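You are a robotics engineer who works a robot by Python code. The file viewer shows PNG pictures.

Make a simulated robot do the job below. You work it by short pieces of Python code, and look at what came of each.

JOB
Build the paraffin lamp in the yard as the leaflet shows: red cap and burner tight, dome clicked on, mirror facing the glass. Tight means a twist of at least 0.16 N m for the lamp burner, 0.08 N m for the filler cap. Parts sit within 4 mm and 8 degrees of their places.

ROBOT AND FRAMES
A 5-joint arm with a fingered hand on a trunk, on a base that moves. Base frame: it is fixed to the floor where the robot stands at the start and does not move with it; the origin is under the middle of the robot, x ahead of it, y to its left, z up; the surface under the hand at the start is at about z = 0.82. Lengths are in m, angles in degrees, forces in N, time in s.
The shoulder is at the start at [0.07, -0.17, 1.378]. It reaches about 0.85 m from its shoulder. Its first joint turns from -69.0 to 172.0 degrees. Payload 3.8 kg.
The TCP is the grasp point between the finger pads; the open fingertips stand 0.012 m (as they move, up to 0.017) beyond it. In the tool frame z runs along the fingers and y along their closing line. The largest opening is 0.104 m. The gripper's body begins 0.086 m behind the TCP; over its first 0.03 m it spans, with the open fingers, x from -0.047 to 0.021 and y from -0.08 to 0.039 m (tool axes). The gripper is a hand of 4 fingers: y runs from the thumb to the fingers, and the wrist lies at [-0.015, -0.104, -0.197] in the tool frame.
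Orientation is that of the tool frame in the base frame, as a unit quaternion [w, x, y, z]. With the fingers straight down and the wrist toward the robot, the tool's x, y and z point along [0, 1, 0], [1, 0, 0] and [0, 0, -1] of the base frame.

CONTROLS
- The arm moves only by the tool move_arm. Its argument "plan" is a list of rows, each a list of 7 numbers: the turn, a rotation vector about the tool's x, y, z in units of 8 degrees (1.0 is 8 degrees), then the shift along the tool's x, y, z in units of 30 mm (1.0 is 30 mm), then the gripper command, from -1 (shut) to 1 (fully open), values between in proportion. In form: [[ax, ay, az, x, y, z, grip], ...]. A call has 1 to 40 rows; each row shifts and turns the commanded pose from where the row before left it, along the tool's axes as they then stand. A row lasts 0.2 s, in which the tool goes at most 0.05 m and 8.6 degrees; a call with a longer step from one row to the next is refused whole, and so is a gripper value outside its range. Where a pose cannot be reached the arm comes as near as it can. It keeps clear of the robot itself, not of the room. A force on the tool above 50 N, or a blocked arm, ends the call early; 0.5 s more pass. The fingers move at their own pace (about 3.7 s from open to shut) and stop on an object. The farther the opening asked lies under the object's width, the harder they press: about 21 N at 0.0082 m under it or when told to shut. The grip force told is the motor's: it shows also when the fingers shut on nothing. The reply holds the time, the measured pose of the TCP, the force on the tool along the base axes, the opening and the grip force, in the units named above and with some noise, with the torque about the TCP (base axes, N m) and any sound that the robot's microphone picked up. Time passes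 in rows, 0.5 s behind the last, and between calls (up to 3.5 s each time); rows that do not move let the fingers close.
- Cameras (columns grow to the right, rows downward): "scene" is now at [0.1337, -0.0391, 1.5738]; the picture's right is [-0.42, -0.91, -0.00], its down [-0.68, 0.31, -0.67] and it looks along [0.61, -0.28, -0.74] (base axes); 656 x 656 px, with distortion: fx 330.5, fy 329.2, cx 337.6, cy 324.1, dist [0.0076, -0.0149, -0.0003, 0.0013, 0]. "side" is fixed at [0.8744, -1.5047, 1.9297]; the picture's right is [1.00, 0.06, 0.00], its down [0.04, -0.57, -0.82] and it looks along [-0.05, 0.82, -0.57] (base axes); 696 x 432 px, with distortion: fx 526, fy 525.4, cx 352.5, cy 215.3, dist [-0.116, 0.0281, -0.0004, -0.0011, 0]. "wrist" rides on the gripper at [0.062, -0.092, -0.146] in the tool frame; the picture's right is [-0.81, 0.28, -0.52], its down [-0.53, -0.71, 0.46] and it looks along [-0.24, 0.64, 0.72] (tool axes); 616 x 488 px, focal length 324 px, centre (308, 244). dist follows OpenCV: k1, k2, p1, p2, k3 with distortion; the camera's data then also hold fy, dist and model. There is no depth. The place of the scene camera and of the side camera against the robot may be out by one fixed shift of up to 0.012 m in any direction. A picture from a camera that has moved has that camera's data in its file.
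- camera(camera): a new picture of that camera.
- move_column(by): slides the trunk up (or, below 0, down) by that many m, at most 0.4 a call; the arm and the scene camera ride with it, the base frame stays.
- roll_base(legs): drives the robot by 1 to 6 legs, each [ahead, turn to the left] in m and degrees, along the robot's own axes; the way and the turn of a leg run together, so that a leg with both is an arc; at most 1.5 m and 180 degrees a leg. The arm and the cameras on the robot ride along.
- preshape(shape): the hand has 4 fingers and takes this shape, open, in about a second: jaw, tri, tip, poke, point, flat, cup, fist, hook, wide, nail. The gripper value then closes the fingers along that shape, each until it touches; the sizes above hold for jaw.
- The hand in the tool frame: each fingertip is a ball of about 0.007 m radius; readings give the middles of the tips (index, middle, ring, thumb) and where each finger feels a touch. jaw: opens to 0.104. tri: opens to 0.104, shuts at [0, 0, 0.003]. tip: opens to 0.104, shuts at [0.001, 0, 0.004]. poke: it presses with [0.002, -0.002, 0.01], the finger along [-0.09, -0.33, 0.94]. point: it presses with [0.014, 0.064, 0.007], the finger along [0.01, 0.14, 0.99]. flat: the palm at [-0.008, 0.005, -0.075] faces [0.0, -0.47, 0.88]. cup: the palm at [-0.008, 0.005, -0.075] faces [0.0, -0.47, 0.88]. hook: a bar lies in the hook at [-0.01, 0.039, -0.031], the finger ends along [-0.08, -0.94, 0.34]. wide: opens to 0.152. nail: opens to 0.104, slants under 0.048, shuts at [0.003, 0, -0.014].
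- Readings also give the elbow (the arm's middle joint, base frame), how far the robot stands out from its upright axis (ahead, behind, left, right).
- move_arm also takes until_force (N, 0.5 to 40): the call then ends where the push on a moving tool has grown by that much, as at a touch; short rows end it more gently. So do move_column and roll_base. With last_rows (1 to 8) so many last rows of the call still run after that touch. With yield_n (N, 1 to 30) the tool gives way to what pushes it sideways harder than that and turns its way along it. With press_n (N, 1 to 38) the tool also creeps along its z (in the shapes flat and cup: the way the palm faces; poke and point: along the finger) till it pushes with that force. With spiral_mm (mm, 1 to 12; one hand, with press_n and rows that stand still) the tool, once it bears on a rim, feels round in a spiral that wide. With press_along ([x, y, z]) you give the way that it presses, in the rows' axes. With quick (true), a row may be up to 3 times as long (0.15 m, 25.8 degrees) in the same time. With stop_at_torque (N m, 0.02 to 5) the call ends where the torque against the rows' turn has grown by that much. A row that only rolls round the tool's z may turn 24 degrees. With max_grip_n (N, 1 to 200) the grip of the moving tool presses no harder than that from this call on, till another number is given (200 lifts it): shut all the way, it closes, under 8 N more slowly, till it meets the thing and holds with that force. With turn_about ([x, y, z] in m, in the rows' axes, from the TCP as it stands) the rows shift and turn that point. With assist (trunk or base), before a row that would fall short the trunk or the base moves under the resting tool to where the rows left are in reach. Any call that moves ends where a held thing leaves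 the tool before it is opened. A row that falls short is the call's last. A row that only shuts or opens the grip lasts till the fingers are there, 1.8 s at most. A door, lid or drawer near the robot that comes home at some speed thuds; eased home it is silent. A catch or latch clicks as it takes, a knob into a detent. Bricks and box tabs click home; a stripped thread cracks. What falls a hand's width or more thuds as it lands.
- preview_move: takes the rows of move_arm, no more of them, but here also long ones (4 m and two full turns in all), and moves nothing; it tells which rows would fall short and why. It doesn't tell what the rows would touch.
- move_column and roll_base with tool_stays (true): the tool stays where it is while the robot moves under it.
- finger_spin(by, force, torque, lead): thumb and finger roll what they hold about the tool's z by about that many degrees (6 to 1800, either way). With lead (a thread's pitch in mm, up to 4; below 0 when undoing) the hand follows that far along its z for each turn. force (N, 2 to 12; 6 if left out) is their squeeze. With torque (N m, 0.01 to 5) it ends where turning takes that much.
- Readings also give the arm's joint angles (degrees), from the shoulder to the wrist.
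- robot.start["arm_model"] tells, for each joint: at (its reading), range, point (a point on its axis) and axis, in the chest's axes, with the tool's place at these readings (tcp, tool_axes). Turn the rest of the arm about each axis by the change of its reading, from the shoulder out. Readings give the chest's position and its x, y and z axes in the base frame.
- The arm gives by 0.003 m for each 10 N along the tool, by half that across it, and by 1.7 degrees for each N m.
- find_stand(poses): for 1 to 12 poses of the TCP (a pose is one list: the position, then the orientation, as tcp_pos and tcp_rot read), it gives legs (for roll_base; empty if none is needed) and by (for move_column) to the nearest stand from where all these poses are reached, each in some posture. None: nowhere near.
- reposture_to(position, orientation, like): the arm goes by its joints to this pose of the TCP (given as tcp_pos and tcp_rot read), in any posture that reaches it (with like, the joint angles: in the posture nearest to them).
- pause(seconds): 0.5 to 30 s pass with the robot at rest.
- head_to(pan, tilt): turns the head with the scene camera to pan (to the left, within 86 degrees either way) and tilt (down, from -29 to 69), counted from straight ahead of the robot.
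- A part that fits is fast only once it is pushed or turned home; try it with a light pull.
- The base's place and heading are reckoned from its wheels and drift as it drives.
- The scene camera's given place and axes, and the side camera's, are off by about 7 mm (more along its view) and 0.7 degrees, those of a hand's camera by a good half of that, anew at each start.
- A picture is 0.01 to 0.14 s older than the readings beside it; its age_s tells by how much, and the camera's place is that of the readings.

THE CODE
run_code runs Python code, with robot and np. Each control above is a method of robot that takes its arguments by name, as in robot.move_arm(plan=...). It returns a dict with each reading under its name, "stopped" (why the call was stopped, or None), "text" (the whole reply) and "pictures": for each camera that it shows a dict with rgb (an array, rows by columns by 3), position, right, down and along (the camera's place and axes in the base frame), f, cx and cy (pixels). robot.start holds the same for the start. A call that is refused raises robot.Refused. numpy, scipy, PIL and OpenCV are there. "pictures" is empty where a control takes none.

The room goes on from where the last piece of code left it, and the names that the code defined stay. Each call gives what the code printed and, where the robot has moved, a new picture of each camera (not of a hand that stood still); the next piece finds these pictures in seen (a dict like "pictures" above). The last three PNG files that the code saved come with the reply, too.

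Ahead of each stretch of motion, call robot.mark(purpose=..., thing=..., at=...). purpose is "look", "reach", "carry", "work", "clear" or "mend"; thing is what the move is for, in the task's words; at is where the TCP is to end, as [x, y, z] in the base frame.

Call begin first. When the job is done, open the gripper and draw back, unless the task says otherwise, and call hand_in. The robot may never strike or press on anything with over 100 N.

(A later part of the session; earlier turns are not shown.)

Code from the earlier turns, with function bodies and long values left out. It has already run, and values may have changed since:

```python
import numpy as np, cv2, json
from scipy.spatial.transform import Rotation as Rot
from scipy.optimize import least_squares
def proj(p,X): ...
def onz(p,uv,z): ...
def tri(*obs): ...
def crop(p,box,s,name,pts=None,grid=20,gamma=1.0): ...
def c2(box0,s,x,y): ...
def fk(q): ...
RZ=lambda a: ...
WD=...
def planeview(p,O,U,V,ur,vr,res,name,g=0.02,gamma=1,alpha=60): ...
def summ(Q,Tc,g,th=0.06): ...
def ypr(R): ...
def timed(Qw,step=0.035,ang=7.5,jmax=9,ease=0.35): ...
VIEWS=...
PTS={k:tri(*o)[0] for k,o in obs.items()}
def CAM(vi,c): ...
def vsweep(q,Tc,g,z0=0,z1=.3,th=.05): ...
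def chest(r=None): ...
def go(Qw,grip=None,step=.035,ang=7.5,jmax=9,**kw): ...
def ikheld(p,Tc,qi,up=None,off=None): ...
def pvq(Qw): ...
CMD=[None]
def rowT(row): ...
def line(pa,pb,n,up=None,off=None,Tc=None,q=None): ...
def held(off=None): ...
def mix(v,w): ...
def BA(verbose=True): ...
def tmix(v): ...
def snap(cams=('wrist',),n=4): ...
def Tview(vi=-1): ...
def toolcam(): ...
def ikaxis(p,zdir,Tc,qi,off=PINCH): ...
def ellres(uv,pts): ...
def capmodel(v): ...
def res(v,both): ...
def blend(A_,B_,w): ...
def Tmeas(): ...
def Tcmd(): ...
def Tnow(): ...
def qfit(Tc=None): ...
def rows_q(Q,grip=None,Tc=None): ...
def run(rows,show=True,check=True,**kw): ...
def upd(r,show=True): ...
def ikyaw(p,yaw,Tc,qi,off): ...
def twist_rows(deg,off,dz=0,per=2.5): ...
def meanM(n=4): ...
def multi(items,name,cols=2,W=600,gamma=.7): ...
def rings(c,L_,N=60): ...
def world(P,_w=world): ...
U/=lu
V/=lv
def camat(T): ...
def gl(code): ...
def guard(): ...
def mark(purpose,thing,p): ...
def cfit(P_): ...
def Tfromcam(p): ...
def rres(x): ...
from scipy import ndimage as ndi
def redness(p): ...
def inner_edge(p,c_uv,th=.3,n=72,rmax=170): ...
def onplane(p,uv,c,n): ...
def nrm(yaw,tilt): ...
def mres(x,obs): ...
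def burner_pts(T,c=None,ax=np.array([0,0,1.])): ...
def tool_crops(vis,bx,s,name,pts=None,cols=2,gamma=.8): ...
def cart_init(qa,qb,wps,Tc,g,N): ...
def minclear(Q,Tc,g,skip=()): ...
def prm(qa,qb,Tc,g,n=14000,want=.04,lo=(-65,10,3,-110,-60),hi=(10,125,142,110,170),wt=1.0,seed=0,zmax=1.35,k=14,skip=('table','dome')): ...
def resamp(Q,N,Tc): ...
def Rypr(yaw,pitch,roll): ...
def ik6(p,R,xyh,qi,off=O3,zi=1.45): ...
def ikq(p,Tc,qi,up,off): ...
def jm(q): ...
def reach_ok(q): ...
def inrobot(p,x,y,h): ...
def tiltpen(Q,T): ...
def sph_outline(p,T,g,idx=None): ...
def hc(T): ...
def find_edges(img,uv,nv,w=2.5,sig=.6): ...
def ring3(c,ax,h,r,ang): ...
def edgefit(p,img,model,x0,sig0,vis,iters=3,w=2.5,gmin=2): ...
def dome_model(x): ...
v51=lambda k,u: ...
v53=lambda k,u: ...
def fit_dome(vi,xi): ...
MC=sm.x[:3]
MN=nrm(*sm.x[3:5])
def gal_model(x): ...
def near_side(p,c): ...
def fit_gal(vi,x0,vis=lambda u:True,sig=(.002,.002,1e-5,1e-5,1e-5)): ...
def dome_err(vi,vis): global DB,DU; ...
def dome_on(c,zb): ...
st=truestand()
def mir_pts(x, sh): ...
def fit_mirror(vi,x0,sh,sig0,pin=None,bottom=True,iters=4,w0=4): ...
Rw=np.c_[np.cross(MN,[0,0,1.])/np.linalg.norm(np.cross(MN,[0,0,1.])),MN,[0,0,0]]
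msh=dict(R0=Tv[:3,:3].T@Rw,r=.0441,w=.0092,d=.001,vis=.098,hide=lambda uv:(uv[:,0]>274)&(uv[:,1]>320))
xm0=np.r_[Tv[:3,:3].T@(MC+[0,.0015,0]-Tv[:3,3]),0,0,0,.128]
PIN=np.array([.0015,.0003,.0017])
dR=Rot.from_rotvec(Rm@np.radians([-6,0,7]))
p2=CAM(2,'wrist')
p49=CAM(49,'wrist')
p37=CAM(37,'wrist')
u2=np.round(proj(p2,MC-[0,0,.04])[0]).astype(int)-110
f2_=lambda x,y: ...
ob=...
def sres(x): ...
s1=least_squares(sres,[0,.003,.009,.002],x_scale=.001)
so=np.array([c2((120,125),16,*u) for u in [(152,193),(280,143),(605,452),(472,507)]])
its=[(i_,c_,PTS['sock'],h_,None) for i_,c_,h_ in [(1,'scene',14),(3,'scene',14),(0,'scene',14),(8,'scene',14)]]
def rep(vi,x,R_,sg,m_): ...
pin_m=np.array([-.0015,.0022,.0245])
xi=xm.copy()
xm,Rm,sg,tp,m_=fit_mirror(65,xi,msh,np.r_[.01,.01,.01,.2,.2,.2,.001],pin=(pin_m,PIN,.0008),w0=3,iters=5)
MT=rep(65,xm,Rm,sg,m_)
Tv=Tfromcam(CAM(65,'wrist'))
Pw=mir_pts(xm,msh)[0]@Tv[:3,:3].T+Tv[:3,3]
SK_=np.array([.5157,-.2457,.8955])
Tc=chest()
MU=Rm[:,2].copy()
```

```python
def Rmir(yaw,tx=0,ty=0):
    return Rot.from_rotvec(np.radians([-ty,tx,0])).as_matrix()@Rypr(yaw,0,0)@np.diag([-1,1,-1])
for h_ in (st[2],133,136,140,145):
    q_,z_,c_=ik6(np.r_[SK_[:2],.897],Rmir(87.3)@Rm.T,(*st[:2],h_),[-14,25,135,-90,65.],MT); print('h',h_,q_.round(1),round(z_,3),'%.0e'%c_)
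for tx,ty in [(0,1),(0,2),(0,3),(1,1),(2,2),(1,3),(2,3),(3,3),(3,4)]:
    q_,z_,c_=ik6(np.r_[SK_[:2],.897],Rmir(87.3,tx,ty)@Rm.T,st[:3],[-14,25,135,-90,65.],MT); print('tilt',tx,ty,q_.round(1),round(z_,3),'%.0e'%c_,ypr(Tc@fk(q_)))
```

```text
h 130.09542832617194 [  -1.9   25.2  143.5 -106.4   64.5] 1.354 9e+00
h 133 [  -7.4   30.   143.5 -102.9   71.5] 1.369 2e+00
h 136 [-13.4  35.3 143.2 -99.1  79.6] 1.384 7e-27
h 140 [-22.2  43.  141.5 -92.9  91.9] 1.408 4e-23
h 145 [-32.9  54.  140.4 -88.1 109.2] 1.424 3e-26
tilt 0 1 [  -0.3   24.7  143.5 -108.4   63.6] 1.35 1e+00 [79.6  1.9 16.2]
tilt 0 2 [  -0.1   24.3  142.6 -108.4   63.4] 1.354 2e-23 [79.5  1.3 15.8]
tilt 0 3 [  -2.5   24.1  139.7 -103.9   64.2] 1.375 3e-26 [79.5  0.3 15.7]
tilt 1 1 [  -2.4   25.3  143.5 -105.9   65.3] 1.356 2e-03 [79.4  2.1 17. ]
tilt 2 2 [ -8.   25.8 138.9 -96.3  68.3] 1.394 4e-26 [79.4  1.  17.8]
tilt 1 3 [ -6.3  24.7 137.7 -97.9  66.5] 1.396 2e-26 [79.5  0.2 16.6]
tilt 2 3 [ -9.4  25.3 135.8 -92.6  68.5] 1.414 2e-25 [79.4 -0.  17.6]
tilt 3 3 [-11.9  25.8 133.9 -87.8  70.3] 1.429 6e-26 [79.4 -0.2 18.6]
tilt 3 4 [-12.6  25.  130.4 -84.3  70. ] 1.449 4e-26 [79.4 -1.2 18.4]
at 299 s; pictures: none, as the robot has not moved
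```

```python
guard()
qm,zm,c_=ik6(np.r_[SK_[:2],.897],Rmir(88.3,.8,1.8)@Rm.T,st[:3],[-4,25,140,-100,65.],MT); print(qm,zm,c_)
WD['mirror']=None; HELD=[tuple(xm[:3]+Rm@[a_,.002,b_])+(.008,) for a_,b_ in [(.04,0),(-.04,0),(.028,-.028),(-.028,-.028),(0,-.06),(0,-.09),(0,-.122)]]
qn=qfit(); qa=ikheld(held(MT)+[.004,-.008,.04],Tc,qn,(MU+Tcmd()[2,:3])/np.linalg.norm(MU+Tcmd()[2,:3]),MT)
Qs=timed(np.array([qn,qa,qm]),step=.022,ease=.25); print(len(Qs),summ(Qs,Tc,.006,.06),vsweep(qm,Tc,.006,zm-st[3],0))
mark('carry','mirror',np.r_[SK_[:2],1.025])
r=run(rows_q(Qs)); snap(('scene','wrist'),n=6); vi=len(VIEWS)-1
xm[6]=.128
xm2,Rm2,sg,tp,m_=fit_mirror(vi,xm,msh,np.r_[.01,.01,.01,.2,.2,.2,1e-5],pin=(pin_m,PIN,.0008),w0=4,iters=5); MT2=rep(vi,xm2,Rm2,sg,m_)
crop(VIEWS[vi]['wrist'],(195,270,335,420),7,'a.png',tp)
```

```text
[  -5.4566   25.0589  140.2713 -100.1001   65.3919] 1.3806712693007472 1.0873330610737957e-25
12 {'table': (0.051, 0, 30), 'tank': (0.057, 11, 30)} {'tank': (-0.0, 0, 30)}
{'stopped': None, 't': 301.2, 'wrist_force': [0.1, -0.4, -0.5], 'ft_torque': [0.0, 0.02, 0.01], 'finger_gap': 0.0055, 'gripper_force': 14.2, 'fingertips': [[0.0088, 0.0049, 0.0032], [-0.008, -0.0024, -0.0578], [-0.0254, -0.0045, -0.0646], [0.0036, -0.0059, 0.0024]], 'touch': [[0.0057, 0.0025, 0.0031], None, None, [0.0057, -0.0012, 0.0022]], 'joint angles': [-5.2, 25.1, 0.0, 140.0, 0.0, -100.3, 65.3], "joints allow a turn about the tool's z of": [0.0, 0.0]}
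   map tcp [ 0.5189 -0.2435  1.1536] [80.3  1.4 16.4] err [ 1.3  0.6 -0.3]
view 66
66 centre [ 0.5128 -0.245   1.1295] yaw 102.4 up tilt [ 0.4  -1.13] Ls 0.1280 tip [ 0.5106 -0.2363  1.0016] tip tool [-0.034   0.002   0.1485] sg [0.1 0.3 0.7 1.6 3.2 1.9 0. ] res 0.11
at 301 s; pictures: scene, wrist, side, a.png
```

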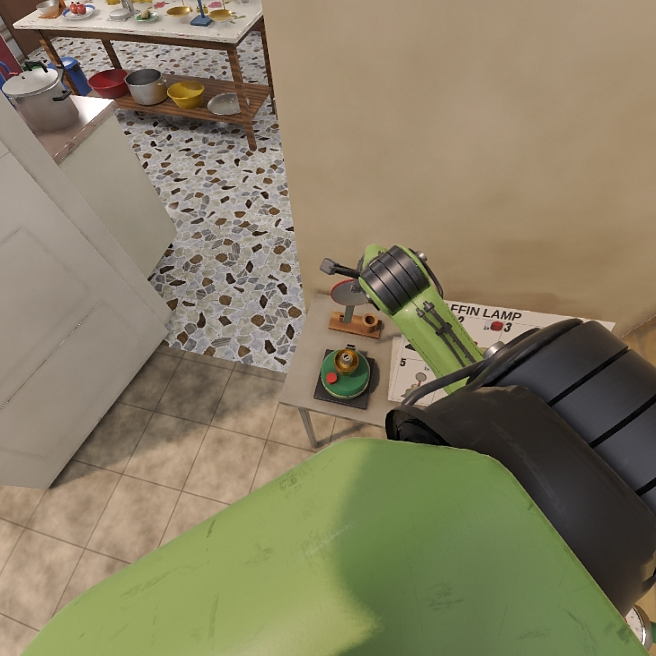

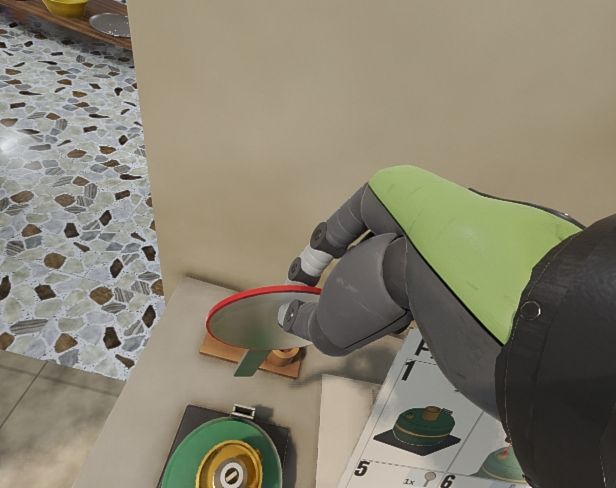

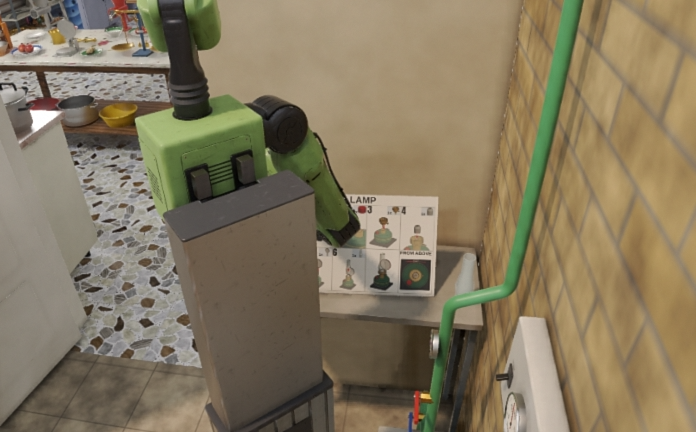

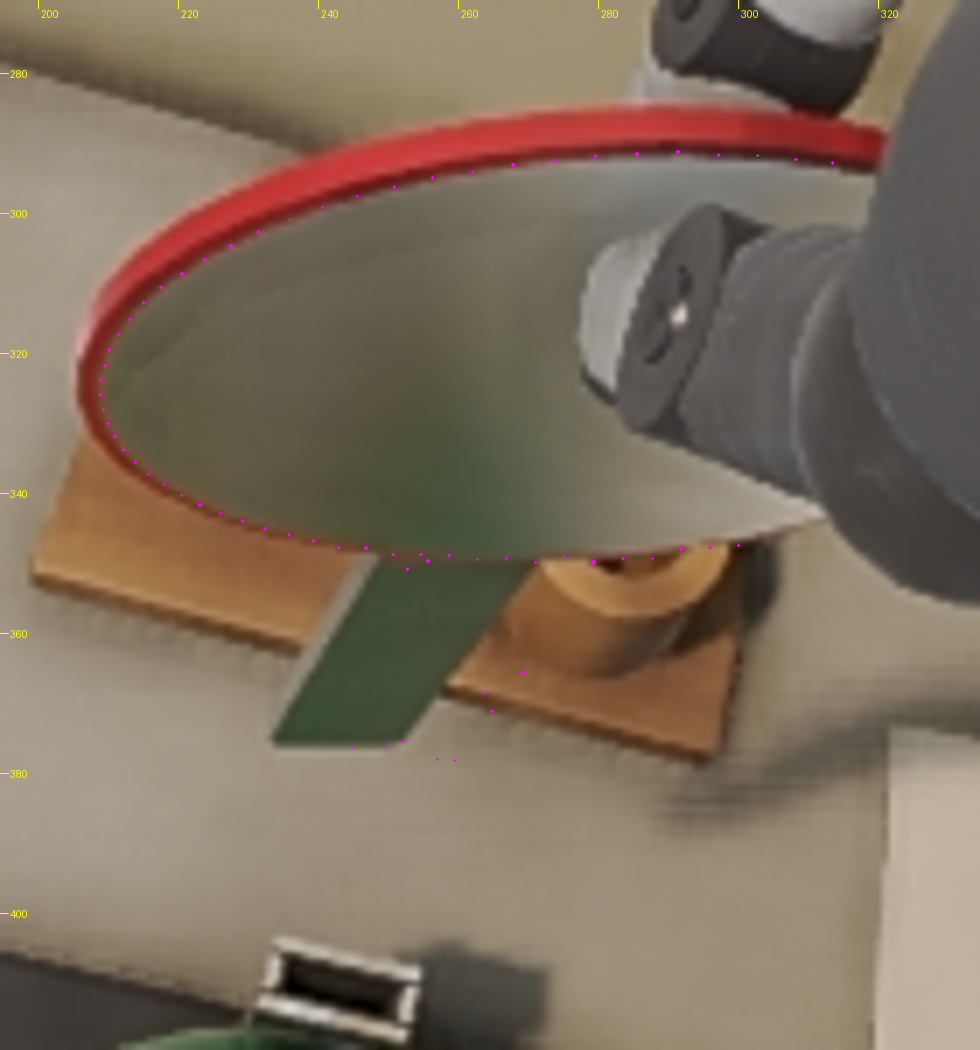

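```python
mark('mend','mirror',Tcmd()[:3,3])
r=run([[0,0,0,0,0,0,-1]]*4,check=False,max_grip_n=6); snap(('scene','wrist'),n=6); vi=len(VIEWS)-1
tool_crops([vi-1,vi],(195,270,335,430),5.5,'a.png')
```

```text
{'stopped': None, 't': 302.4, 'wrist_force': [-0.4, 0.4, -1.4], 'mean force': [0.01, 0.2, -0.7], 'ft_torque': [0.01, 0.0, 0.0], 'finger_gap': 0.0069, 'gripper_force': 6.2, 'fingertips': [[0.0015, 0.0068, 0.0027], [-0.008, -0.0024, -0.0578], [-0.0254, -0.0045, -0.0646], [0.0028, -0.0077, 0.0018]], 'touch': [[0.0021, 0.0023, 0.0027], None, None, [0.002, -0.0009, 0.003]], 'joint angles': [-5.2, 25.1, 0.0, 140.1, 0.0, -100.4, 65.2], "joints allow a turn about the tool's z of": [0.0, 0.0]}
   map tcp [ 0.5188 -0.2435  1.1537] [80.3  1.4 16.4] err [ 0.9  0.4 -0.1]
view 67
at 302 s; pictures: scene, wrist, side, a.png
```

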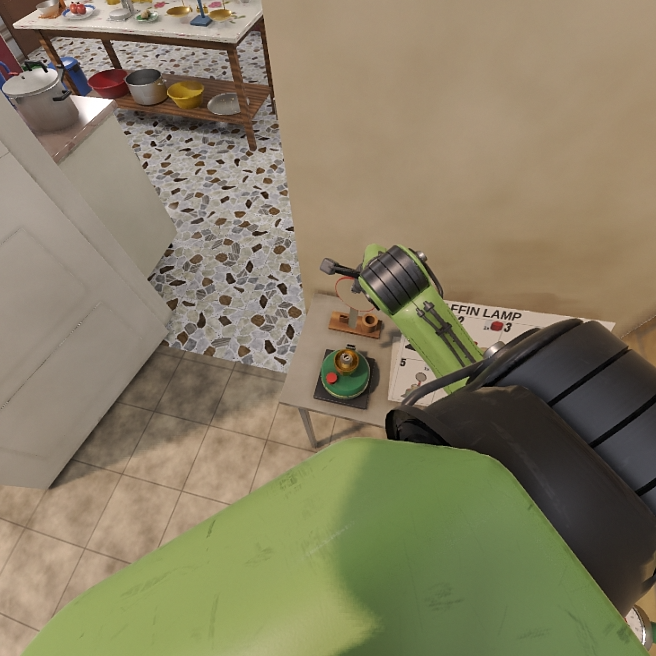

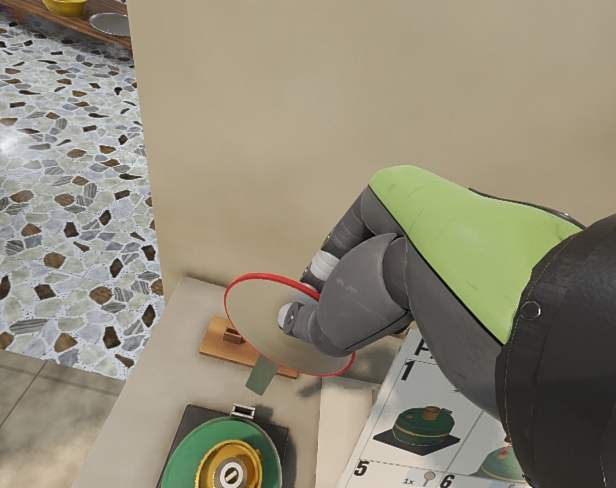

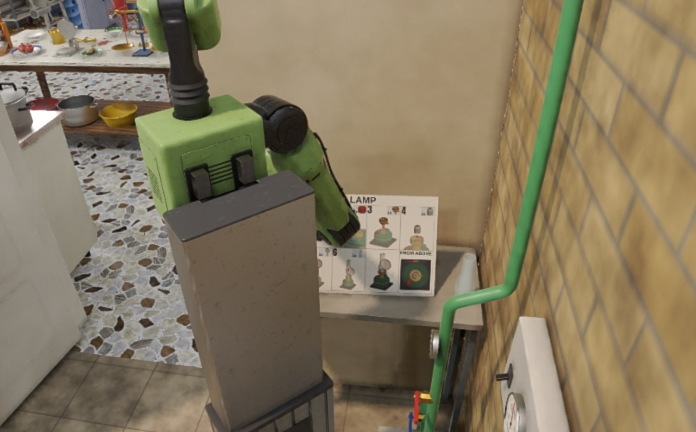

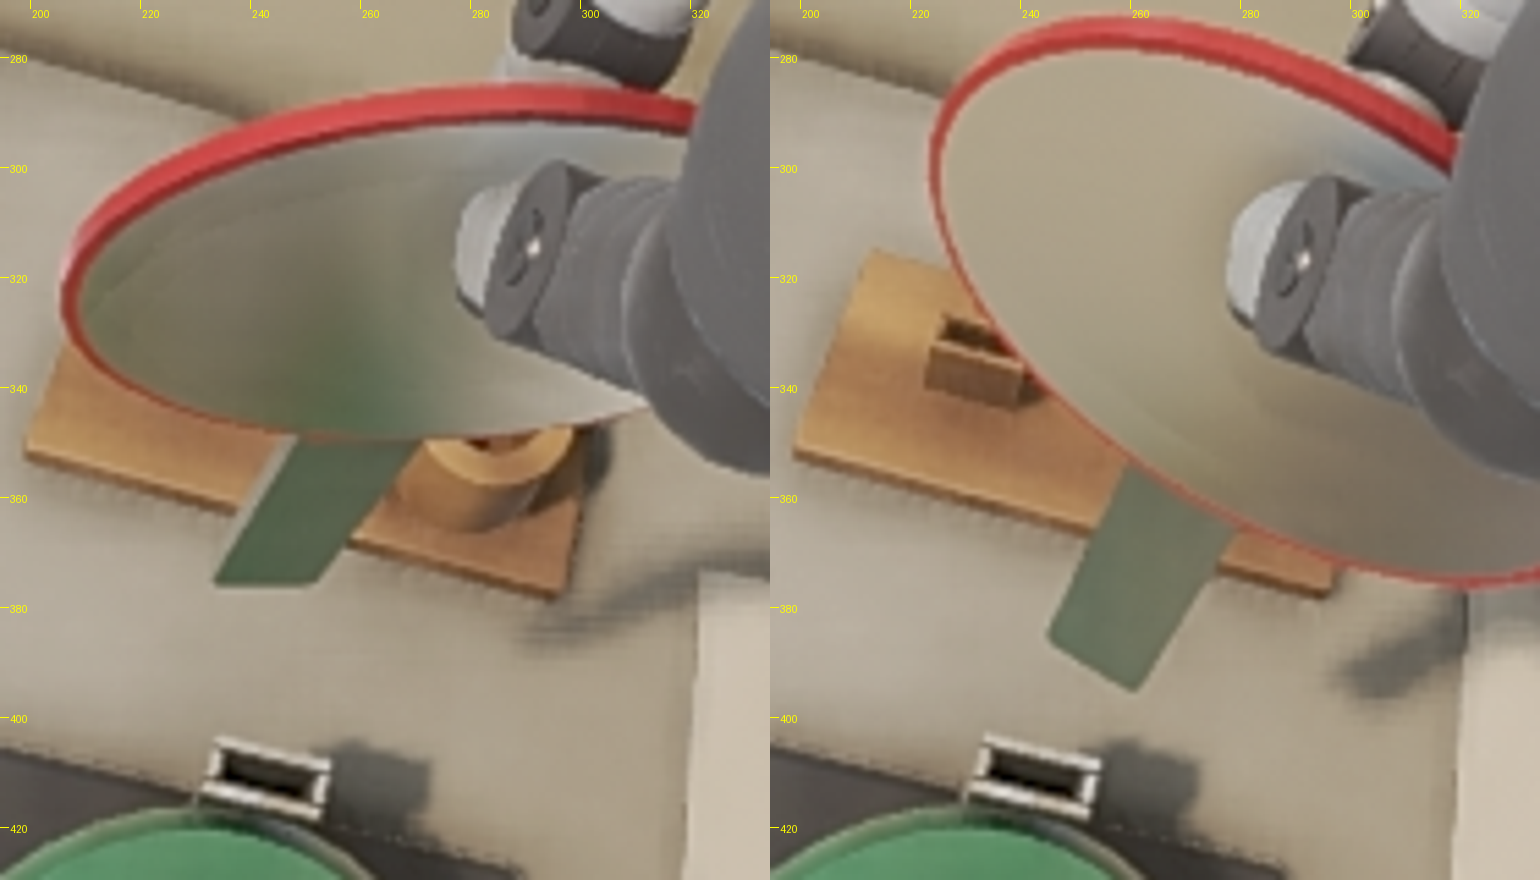

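```python
r=upd(robot.pause(seconds=.5)); snap(('wrist',),n=6); vi=len(VIEWS)-1
def mir_guess(dp,dr,dy,pin):
    x=xm.copy(); dR=Rot.from_rotvec(Rm@np.radians([dp,dr,dy])); x[3:6]=(dR*Rot.from_rotvec(xm[3:6])).as_rotvec(); x[:3]=pin-dR.as_matrix()@Rm@pin_m; return x
def mfit(vi,xi):
    t=VIEWS[vi]['r']['touch']; pin=(np.array(t[0])+t[3])/2*.5+.5*np.array([.002,.0005,.0022])
    x,R_,sg,tp,m_=fit_mirror(vi,xi,msh,np.r_[.01,.01,.01,.2,.2,.2,1e-5],pin=(pin_m,pin,.001),w0=5,iters=6); return x,R_,rep(vi,x,R_,sg,m_),tp
xi=mir_guess(0,0,-21,np.array([.002,.0005,.0025]))
for v_ in (vi-1,vi): xm2,Rm2,MT2,tp=mfit(v_,xi); xi=xm2
crop(VIEWS[vi]['wrist'],(195,265,335,425),7,'a.png',tp)
crop(VIEWS[vi]['wrist'],(222,395,262,428),24,'b.png',grid=10)
```

```text
{'stopped': None, 't': 302.9, 'wrist_force': [0.1, 1.1, -0.3], 'mean force': [-0.22, 0.06, -0.27], 'ft_torque': [0.0, -0.03, 0.02], 'finger_gap': 0.0076, 'gripper_force': 6.1, 'fingertips': [[0.0015, 0.0068, 0.0027], [-0.008, -0.0024, -0.0578], [-0.0254, -0.0045, -0.0646], [0.0028, -0.0077, 0.0018]], 'touch': [[0.002, 0.0027, 0.0025], None, None, [0.0018, -0.0005, 0.0013]], 'joint angles': [-5.2, 25.1, 0.0, 140.1, 0.0, -100.4, 65.2]}
view 68
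67 centre [ 0.5157 -0.2461  1.1254] yaw 71.5 up tilt [14.23 -0.76] Ls 0.1280 tip [ 0.4859 -0.2385  1.001 ] tip tool [-0.0113 -0.0042  0.1559] sg [0.1 0.4 0.8 2.3 1.9 2.5 0. ] res 0.13
68 centre [ 0.5161 -0.2468  1.1267] yaw 73.0 up tilt [3.97 2.13] Ls 0.1280 tip [ 0.5091 -0.2456  0.9987] tip tool [-0.0349 -0.0074  0.1512] sg [0.1 0.3 0.7 1.7 2.9 2.4 0. ] res 0.11
at 303 s; pictures: scene, wrist, side, a.png, b.png
```

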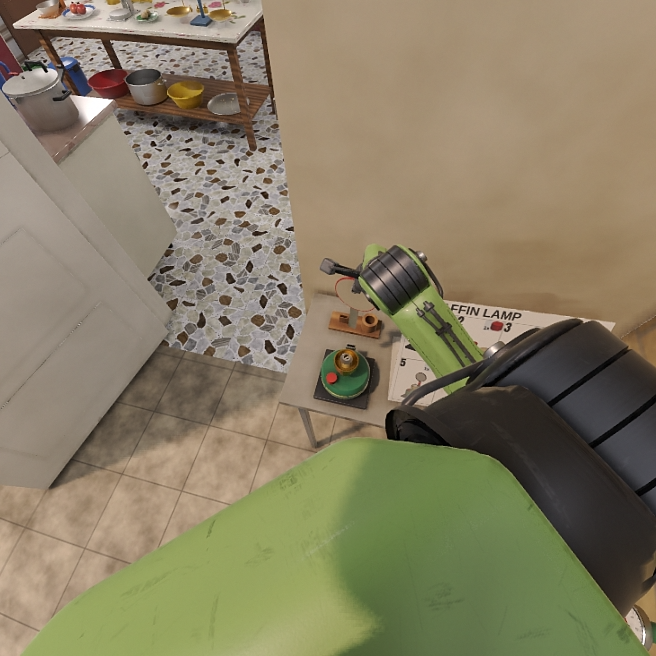

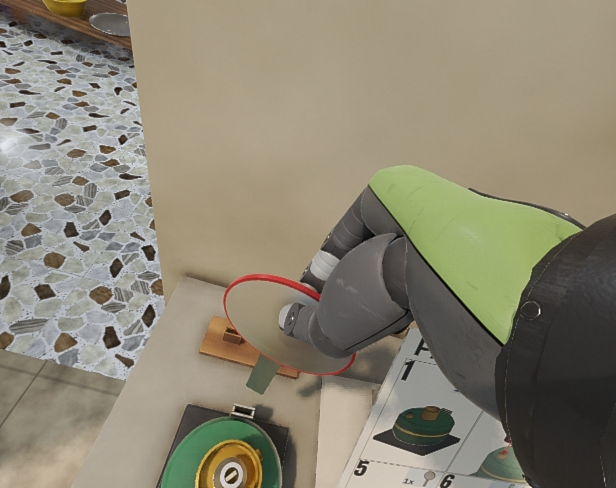

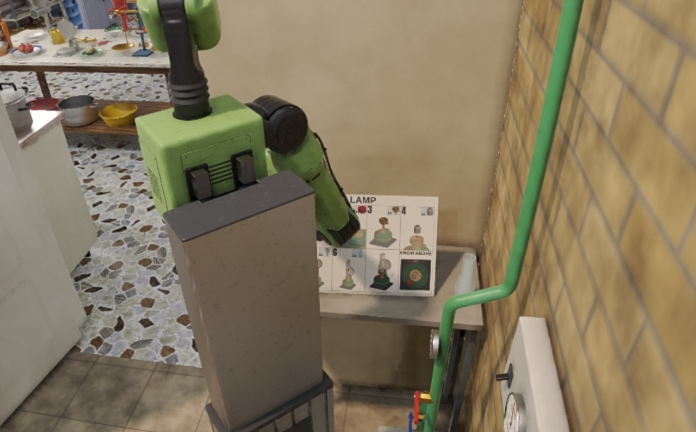

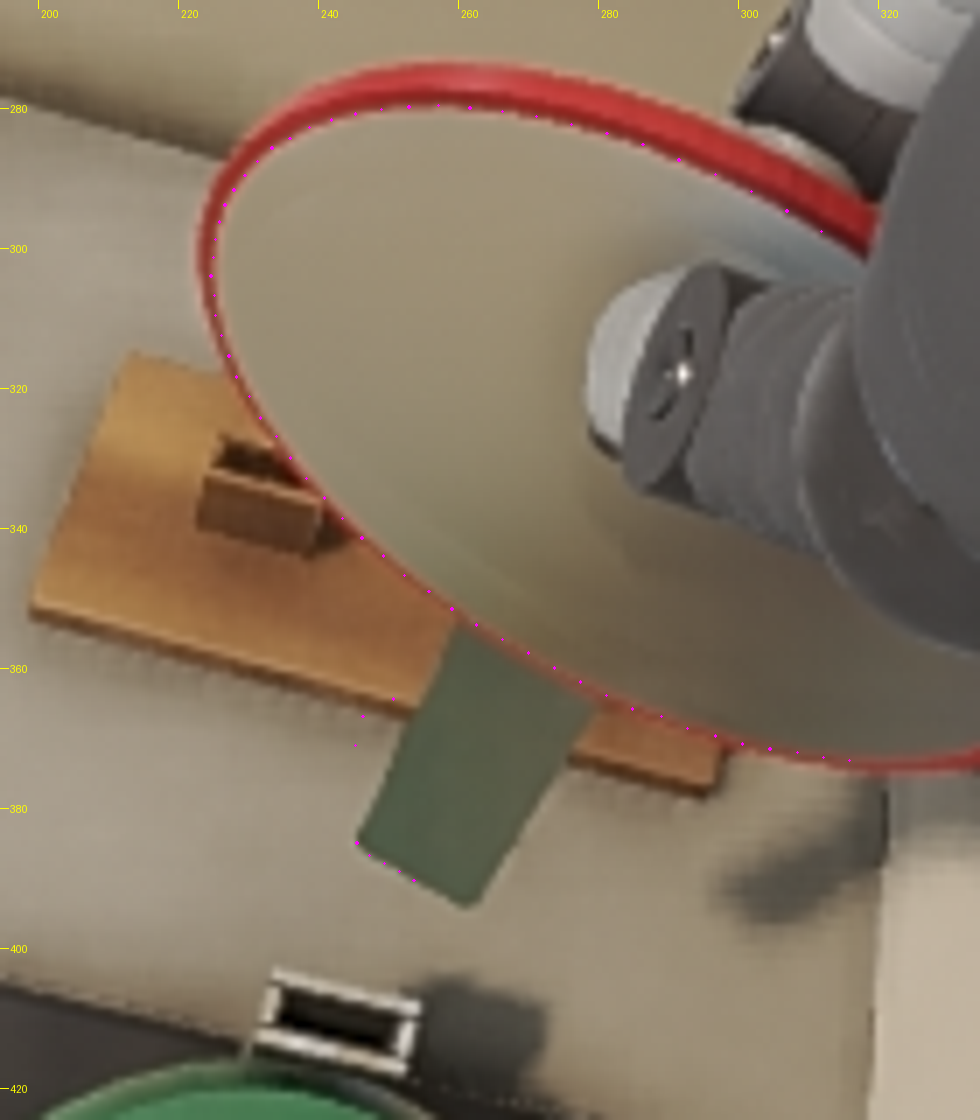

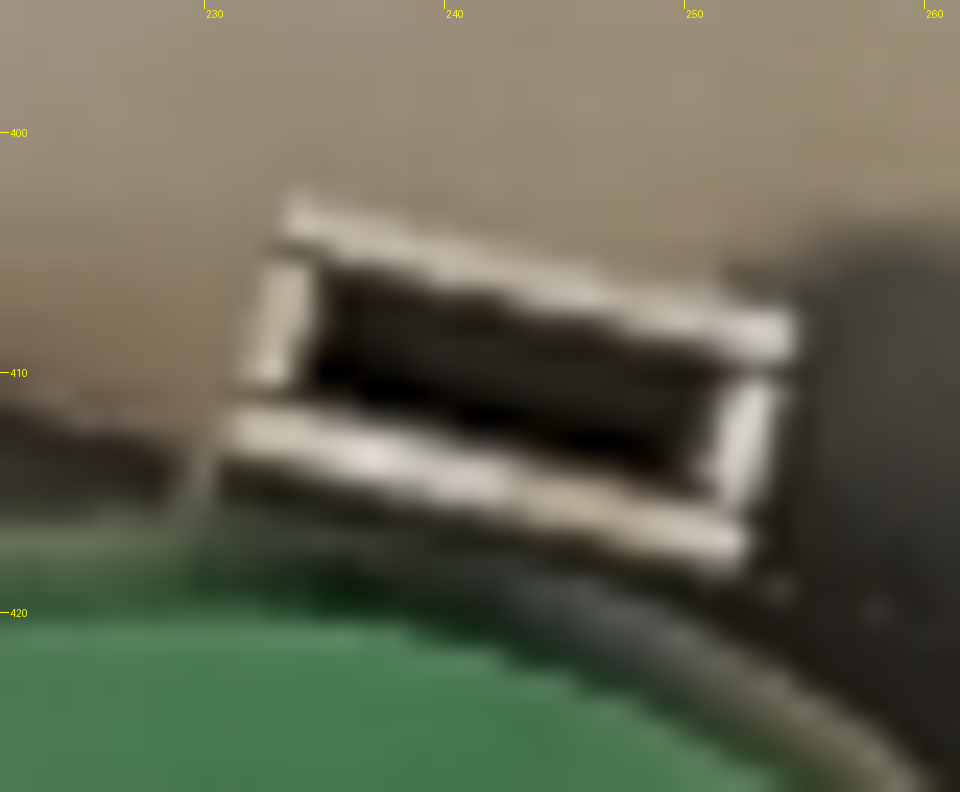

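```python
def stem_score(vi,x):
    P_,Tg,_=mir_pts(x,msh); p=toolcam(); uv=proj(p,P_[90:]); t_=proj(p,(P_+Tg*1e-4)[90:])-uv; nv=np.c_[t_[:,1],-t_[:,0]]/np.linalg.norm(t_,axis=1)[:,None]
    a=np.asarray(VIEWS[vi]['wrist']['rgb']).astype(float); g=lambda Q_:np.array([ndi.map_coordinates(a[...,k],[Q_[:,1],Q_[:,0]],order=1) for k in range(3)])
    return np.minimum(np.linalg.norm(g(uv+1.5*nv)-g(uv-1.5*nv),axis=0),30).sum()
def roll_about(x,deg):
    R_=mir_pts(x,msh)[2]; y=x.copy(); y[3:6]=(Rot.from_rotvec(R_[:,1]*np.radians(deg))*Rot.from_rotvec(x[3:6])).as_rotvec(); return y
def mfit(vi,xi):
    t=VIEWS[vi]['r']['touch']; pin=(np.array(t[0])+t[3])/2*.5+.5*np.array([.002,.0005,.0022]); pp=(pin_m,pin,np.array([.004,.001,.0015]))
    x=fit_mirror(vi,xi,msh,np.r_[.01,.01,.01,.2,.03,.2,1e-5],pin=pp,w0=6,iters=1)[0]
    x=fit_mirror(vi,x,msh,np.r_[.01,.01,.01,.2,.03,.2,1e-5],pin=pp,w0=3,iters=1)[0]
    x=max([roll_about(x,d) for d in np.arange(-10,10,.25)],key=lambda y:stem_score(vi,y))
    x,R_,sg,tp,m_=fit_mirror(vi,x,msh,np.r_[.01,.01,.01,.1,.02,.1,1e-5],pin=pp,w0=2,iters=4); return x,R_,rep(vi,x,R_,sg,m_),tp
for k_ in range(2): r=upd(robot.pause(seconds=1.5),False); snap(('wrist',),n=4); print(r['t'],r['fingertips'][0],r['fingertips'][3])
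vi=len(VIEWS)-1; xi=xm2
for v_ in range(67,vi+1): xm2,Rm2,MT2,tp=mfit(v_,xi); xi=xm2
crop(VIEWS[vi]['wrist'],(195,265,335,425),7,'a.png',tp)
pc=CAM(68,'wrist'); so68=np.array([c2((222,395),24,*u) for u in [(222,450),(288,195),(800,312),(742,565)]]); si68=np.array([c2((222,395),24,*u) for u in [(285,412),(325,255),(728,352),(690,503)]])
print(np.array([onz(pc,u,.8955) for u in so68]),np.array([onz(pc,u,.8955) for u in si68]))
for a_,b_ in zip(so,so68): print(tri((p49,a_),(pc,b_)))
```

```text
view 69
304.4 [0.0015, 0.0068, 0.0027] [0.0021, -0.0081, 0.0016]
view 70
305.9 [0.0015, 0.0068, 0.0027] [0.0009, -0.0067, 0.0013]
67 centre [ 0.5158 -0.247   1.127 ] yaw 71.7 up tilt [1.43 3.29] Ls 0.1280 tip [ 0.5146 -0.2484  0.9989] tip tool [-0.0405 -0.0093  0.1493] sg [0.1 0.3 0.5 1.5 1.5 2.2 0. ] res 0.10
68 centre [ 0.5161 -0.2465  1.1261] yaw 73.0 up tilt [1.22 3.06] Ls 0.1280 tip [ 0.5152 -0.2474  0.998 ] tip tool [-0.0412 -0.0082  0.15  ] sg [0.1 0.3 0.6 1.6 1.6 2.1 0. ] res 0.10
69 centre [ 0.5171 -0.2457  1.1264] yaw 78.7 up tilt [0.45 0.02] Ls 0.1280 tip [ 0.5174 -0.2396  0.9984] tip tool [-0.0419 -0.0001  0.1496] sg [0.1 0.3 0.7 1.6 1.7 2.  0. ] res 0.11
70 centre [ 0.5178 -0.2456  1.1265] yaw 82.4 up tilt [ 0.16 -0.36] Ls 0.1280 tip [ 0.5183 -0.2385  0.9985] tip tool [-0.0426  0.0011  0.1493] sg [0.1 0.3 0.7 1.6 1.6 1.9 0. ] res 0.10
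[[ 0.5034 -0.2498  0.8955]
 [ 0.5036 -0.2383  0.8955]
 [ 0.5294 -0.2392  0.8955]
 [ 0.5291 -0.2506  0.8955]] [[ 0.5059 -0.2477  0.8955]
 [ 0.506  -0.2406  0.8955]
 [ 0.5263 -0.2415  0.8955]
 [ 0.526  -0.2484  0.8955]]
(array([ 0.5031, -0.2498,  0.8933]), [array([0.6, 0. ]), array([-0.4,  0.3])])
(array([ 0.5029, -0.2383,  0.8912]), [array([1.5, 0.1]), array([-1. ,  0.8])])
(array([ 0.5289, -0.2393,  0.892 ]), [array([1.4, 0.1]), array([-0.9,  0.7])])
(array([ 0.5287, -0.2509,  0.8939]), [array([0.9, 0.1]), array([-0.6,  0.5])])
at 306 s; pictures: scene, wrist, side, a.png
```

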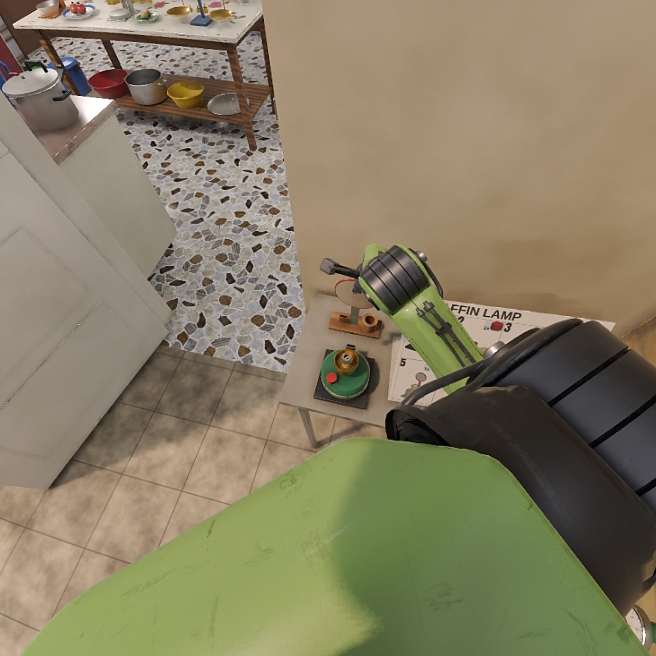

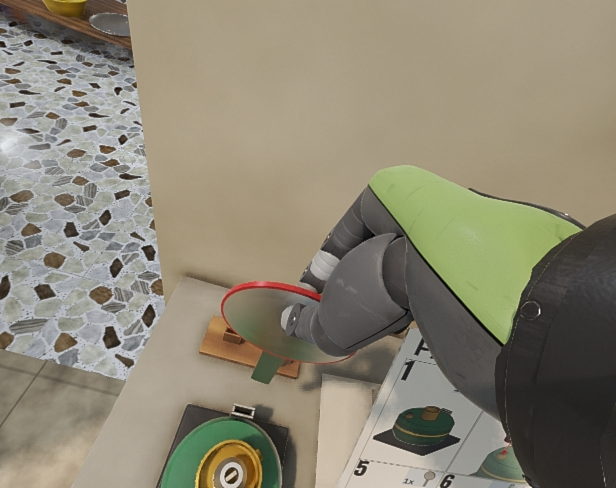

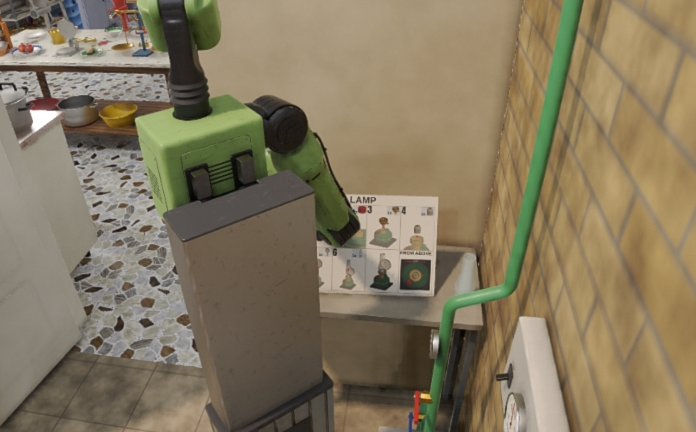

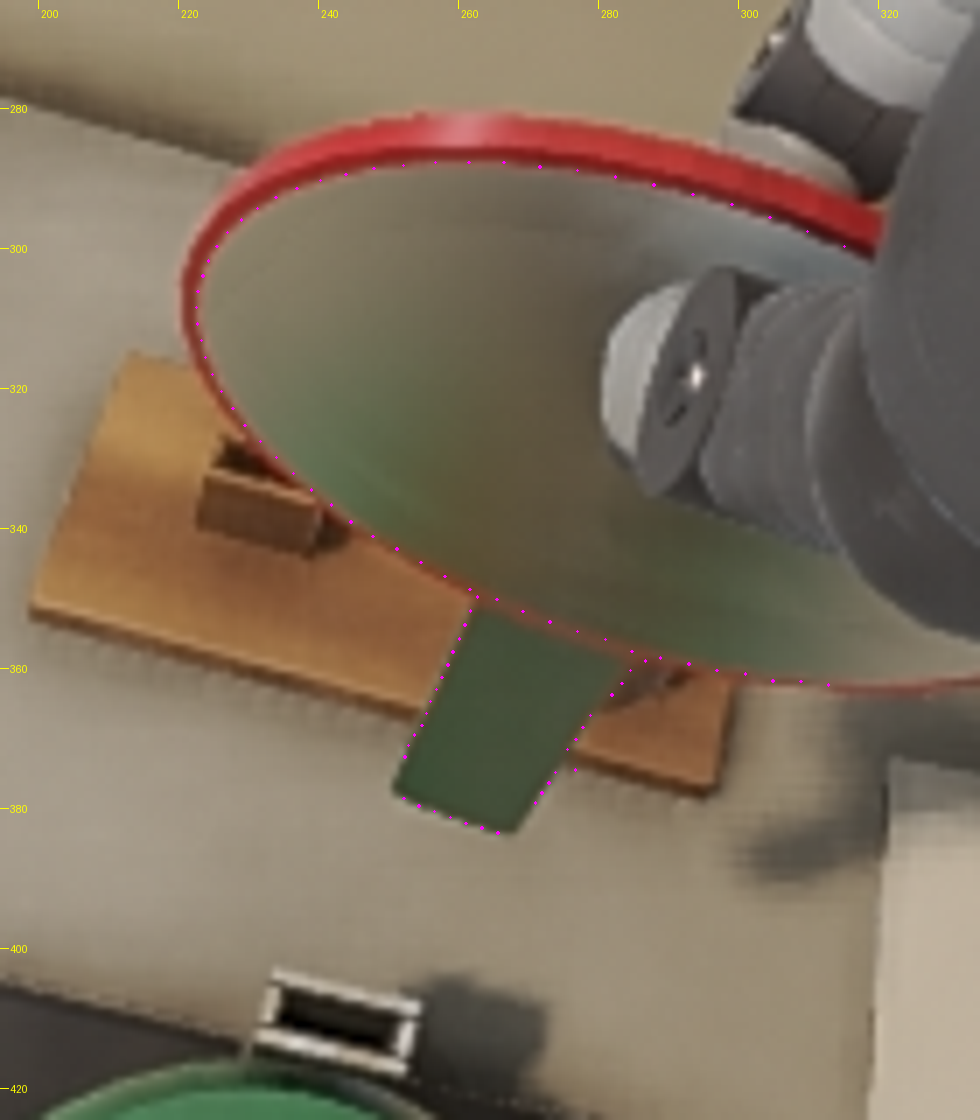

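```python
mark('carry','mirror',np.r_[SK_[:2],1.025])
r=upd(robot.move_column(by=-.09)); CMD[0]=None; snap(('scene','wrist'),n=6); vi=len(VIEWS)-1
xm2,Rm2,MT2,tp=mfit(vi,xm2)
SK_=np.array([.5162,-.2445,.8955])
def sock_pts(c,yaw=87.8,hw=.0129,hd=.0057):
    R_=RZ(yaw-90); t=np.linspace(-.8,.8,7)[:,None]
    return np.r_[t*[hw,0,0]+[0,hd,0],t*[hw,0,0]-[0,hd,0],t[2:5]*[0,hd,0]+[hw,0,0],t[2:5]*[0,hd,0]-[hw,0,0]]@R_.T+c
pc=CAM(vi,'wrist'); crop(pc,(225,345,295,415),13,'a.png',np.r_[tp,proj(pc,sock_pts(SK_))],grid=10)
```

```text
{'stopped': None, 't': 307.6, 'wrist_force': [0.3, 0.1, -0.5], 'ft_torque': [0.0, -0.02, 0.02], 'finger_gap': 0.0061, 'gripper_force': 6.2, 'fingertips': [[0.0015, 0.0068, 0.0027], [-0.008, -0.0024, -0.0578], [-0.0254, -0.0045, -0.0646], [0.0009, -0.0067, 0.0013]], 'touch': [[0.0008, 0.0015, 0.0033], None, None, [0.0009, -0.0008, 0.0022]], 'joint angles': [-5.4, 25.1, 0.0, 140.3, 0.0, -100.0, 65.3]}
view 71
71 centre [ 0.5162 -0.244   1.0337] yaw 83.2 up tilt [ 0.59 -0.85] Ls 0.1280 tip [ 0.5156 -0.2358  0.9058] tip tool [-0.0429  0.0038  0.1526] sg [0.2 0.4 0.9 2.3 2.  2.2 0. ] res 0.19
at 308 s; pictures: scene, wrist, side, a.png
```

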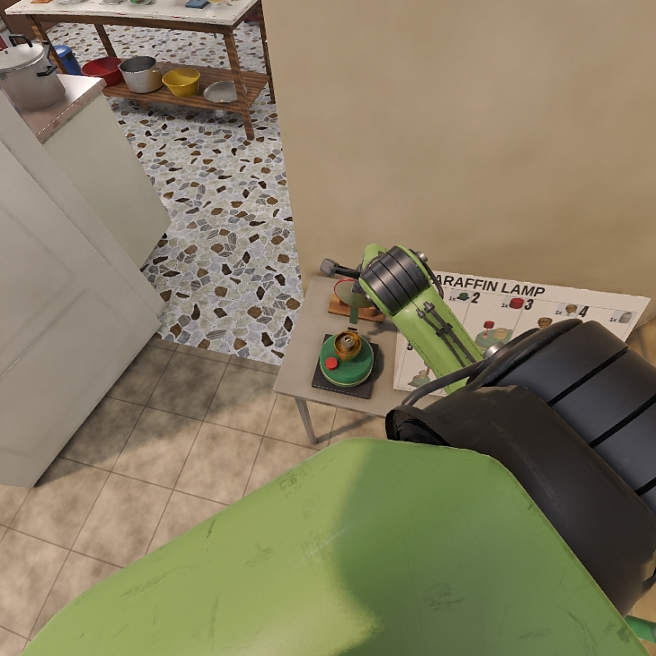

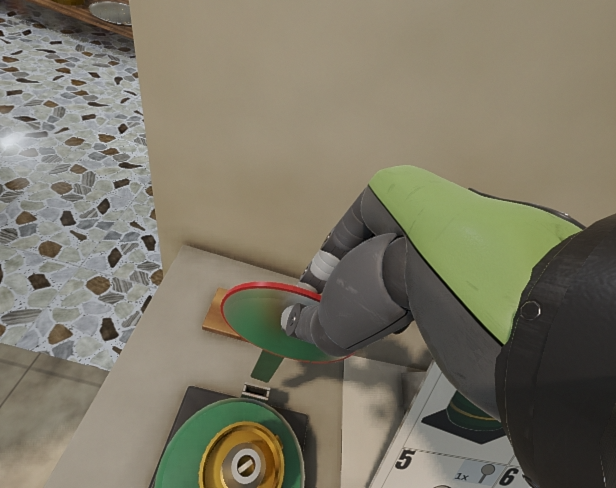

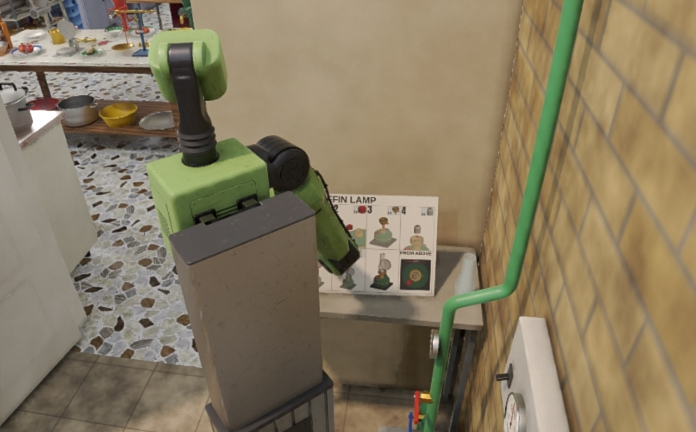

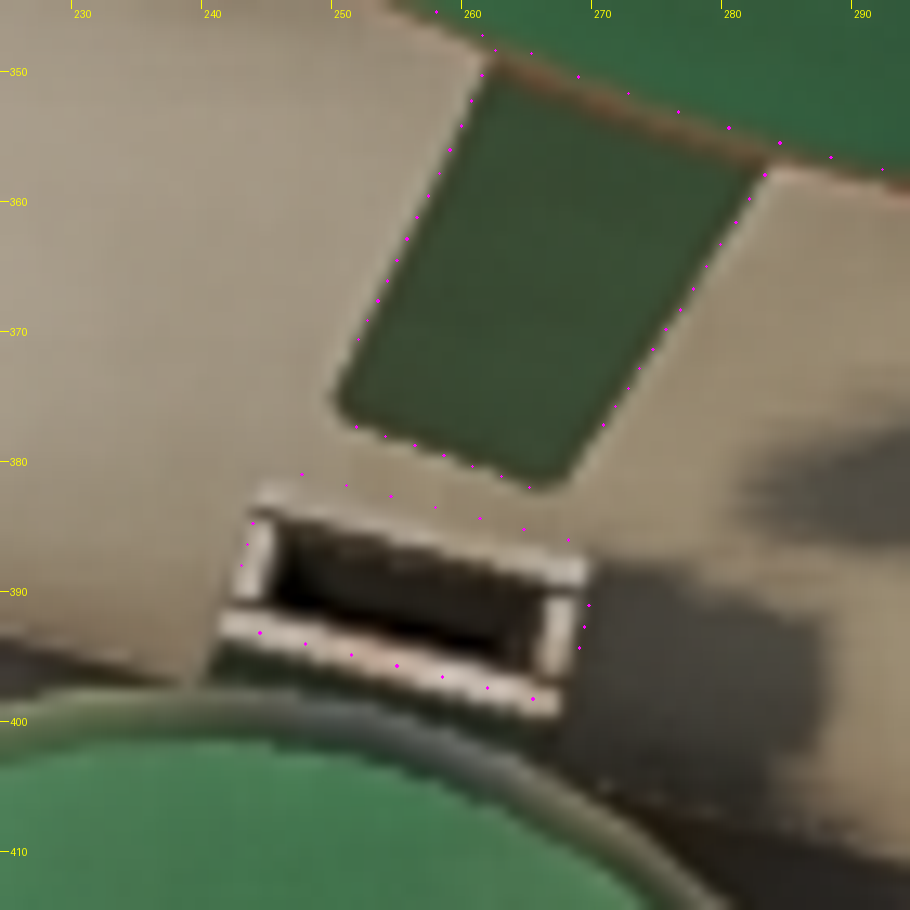

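```python
def stem_err(vi,x,duv,tz=.1495):
    pc=CAM(vi,'wrist'); Tv=Tfromcam(pc); R_=mir_pts(x,msh)[2]; tip=x[:3]+R_@[0,.0063,-x[6]]; o=toolcam()['position']
    tip=o+(tip-o)*(tz-o[2])/(tip[2]-o[2]); tw=Tv[:3,3]+Tv[:3,:3]@tip; sk=onz(pc,proj(pc,SK_)[0]+duv,.8945)
    print('tip',tw,'socket',sk,'err mm',((sk-tw)*1000).round(1),'cam',pc['position']); return tip,sk-tw
guard(); Tc=chest(); MT2,e_=stem_err(71,xm2,[-.7,1.1])
Tq=Tcmd(); pt=Tq[:3,3]+Tq[:3,:3]@MT2
qa=ikheld(pt+e_*[.5,.5,0]+[0,0,(e_[2]+.005)*.4],Tc,qfit(),Tq[2,:3],MT2); qb=ikheld(pt+e_+[0,0,.005],Tc,qa,Tq[2,:3],MT2); print(qb,ypr(Tc@fk(qb)))
r=go([qa,qb],step=.006); snap(('scene','wrist'),n=6); vi=len(VIEWS)-1
xm2,Rm2,MT2,tp=mfit(vi,xm2)
pc=CAM(vi,'wrist'); crop(pc,(225,345,295,415),13,'a.png',np.r_[tp,proj(pc,sock_pts(SK_))],grid=10)
multi([(vi,'scene',SK_,16,None)],'b.png',cols=1,W=640)
```

```text
tip [ 0.5153 -0.2369  0.9091] socket [ 0.5158 -0.2453  0.8945] err mm [  0.5  -8.5 -14.6] cam [ 0.4872 -0.3392  1.227 ]
[ -8.1216  24.8204 140.5981 -97.0013  64.566 ] [82.5  1.6 16.8]
{'stopped': None, 't': 309.0, 'wrist_force': [0.2, -0.4, -0.9], 'ft_torque': [-0.02, 0.04, 0.0], 'finger_gap': 0.0061, 'gripper_force': 5.9, 'fingertips': [[0.0015, 0.0068, 0.0027], [-0.008, -0.0024, -0.0578], [-0.0254, -0.0045, -0.0646], [0.0009, -0.0067, 0.0013]], 'touch': [[0.0014, 0.0014, 0.0036], None, None, [0.0012, -0.0004, 0.0016]], 'joint angles': [-7.9, 24.7, 0.0, 140.5, 0.0, -97.2, 64.6], "joints allow a turn about the tool's z of": [0.0, 0.0]}
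   map tcp [ 0.5185 -0.2519  1.0549] [82.2  1.3 16.7] err [0.5 0.7 0.4]
view 72
72 centre [ 0.5183 -0.2525  1.0258] yaw 88.3 up tilt [ 0.37 -0.52] Ls 0.1280 tip [ 0.5177 -0.2451  0.8978] tip tool [-0.0435  0.003   0.1511] sg [0.2 0.4 0.9 2.3 1.9 2.3 0. ] res 0.13
at 309 s; pictures: scene, wrist, side, a.png, b.png
```

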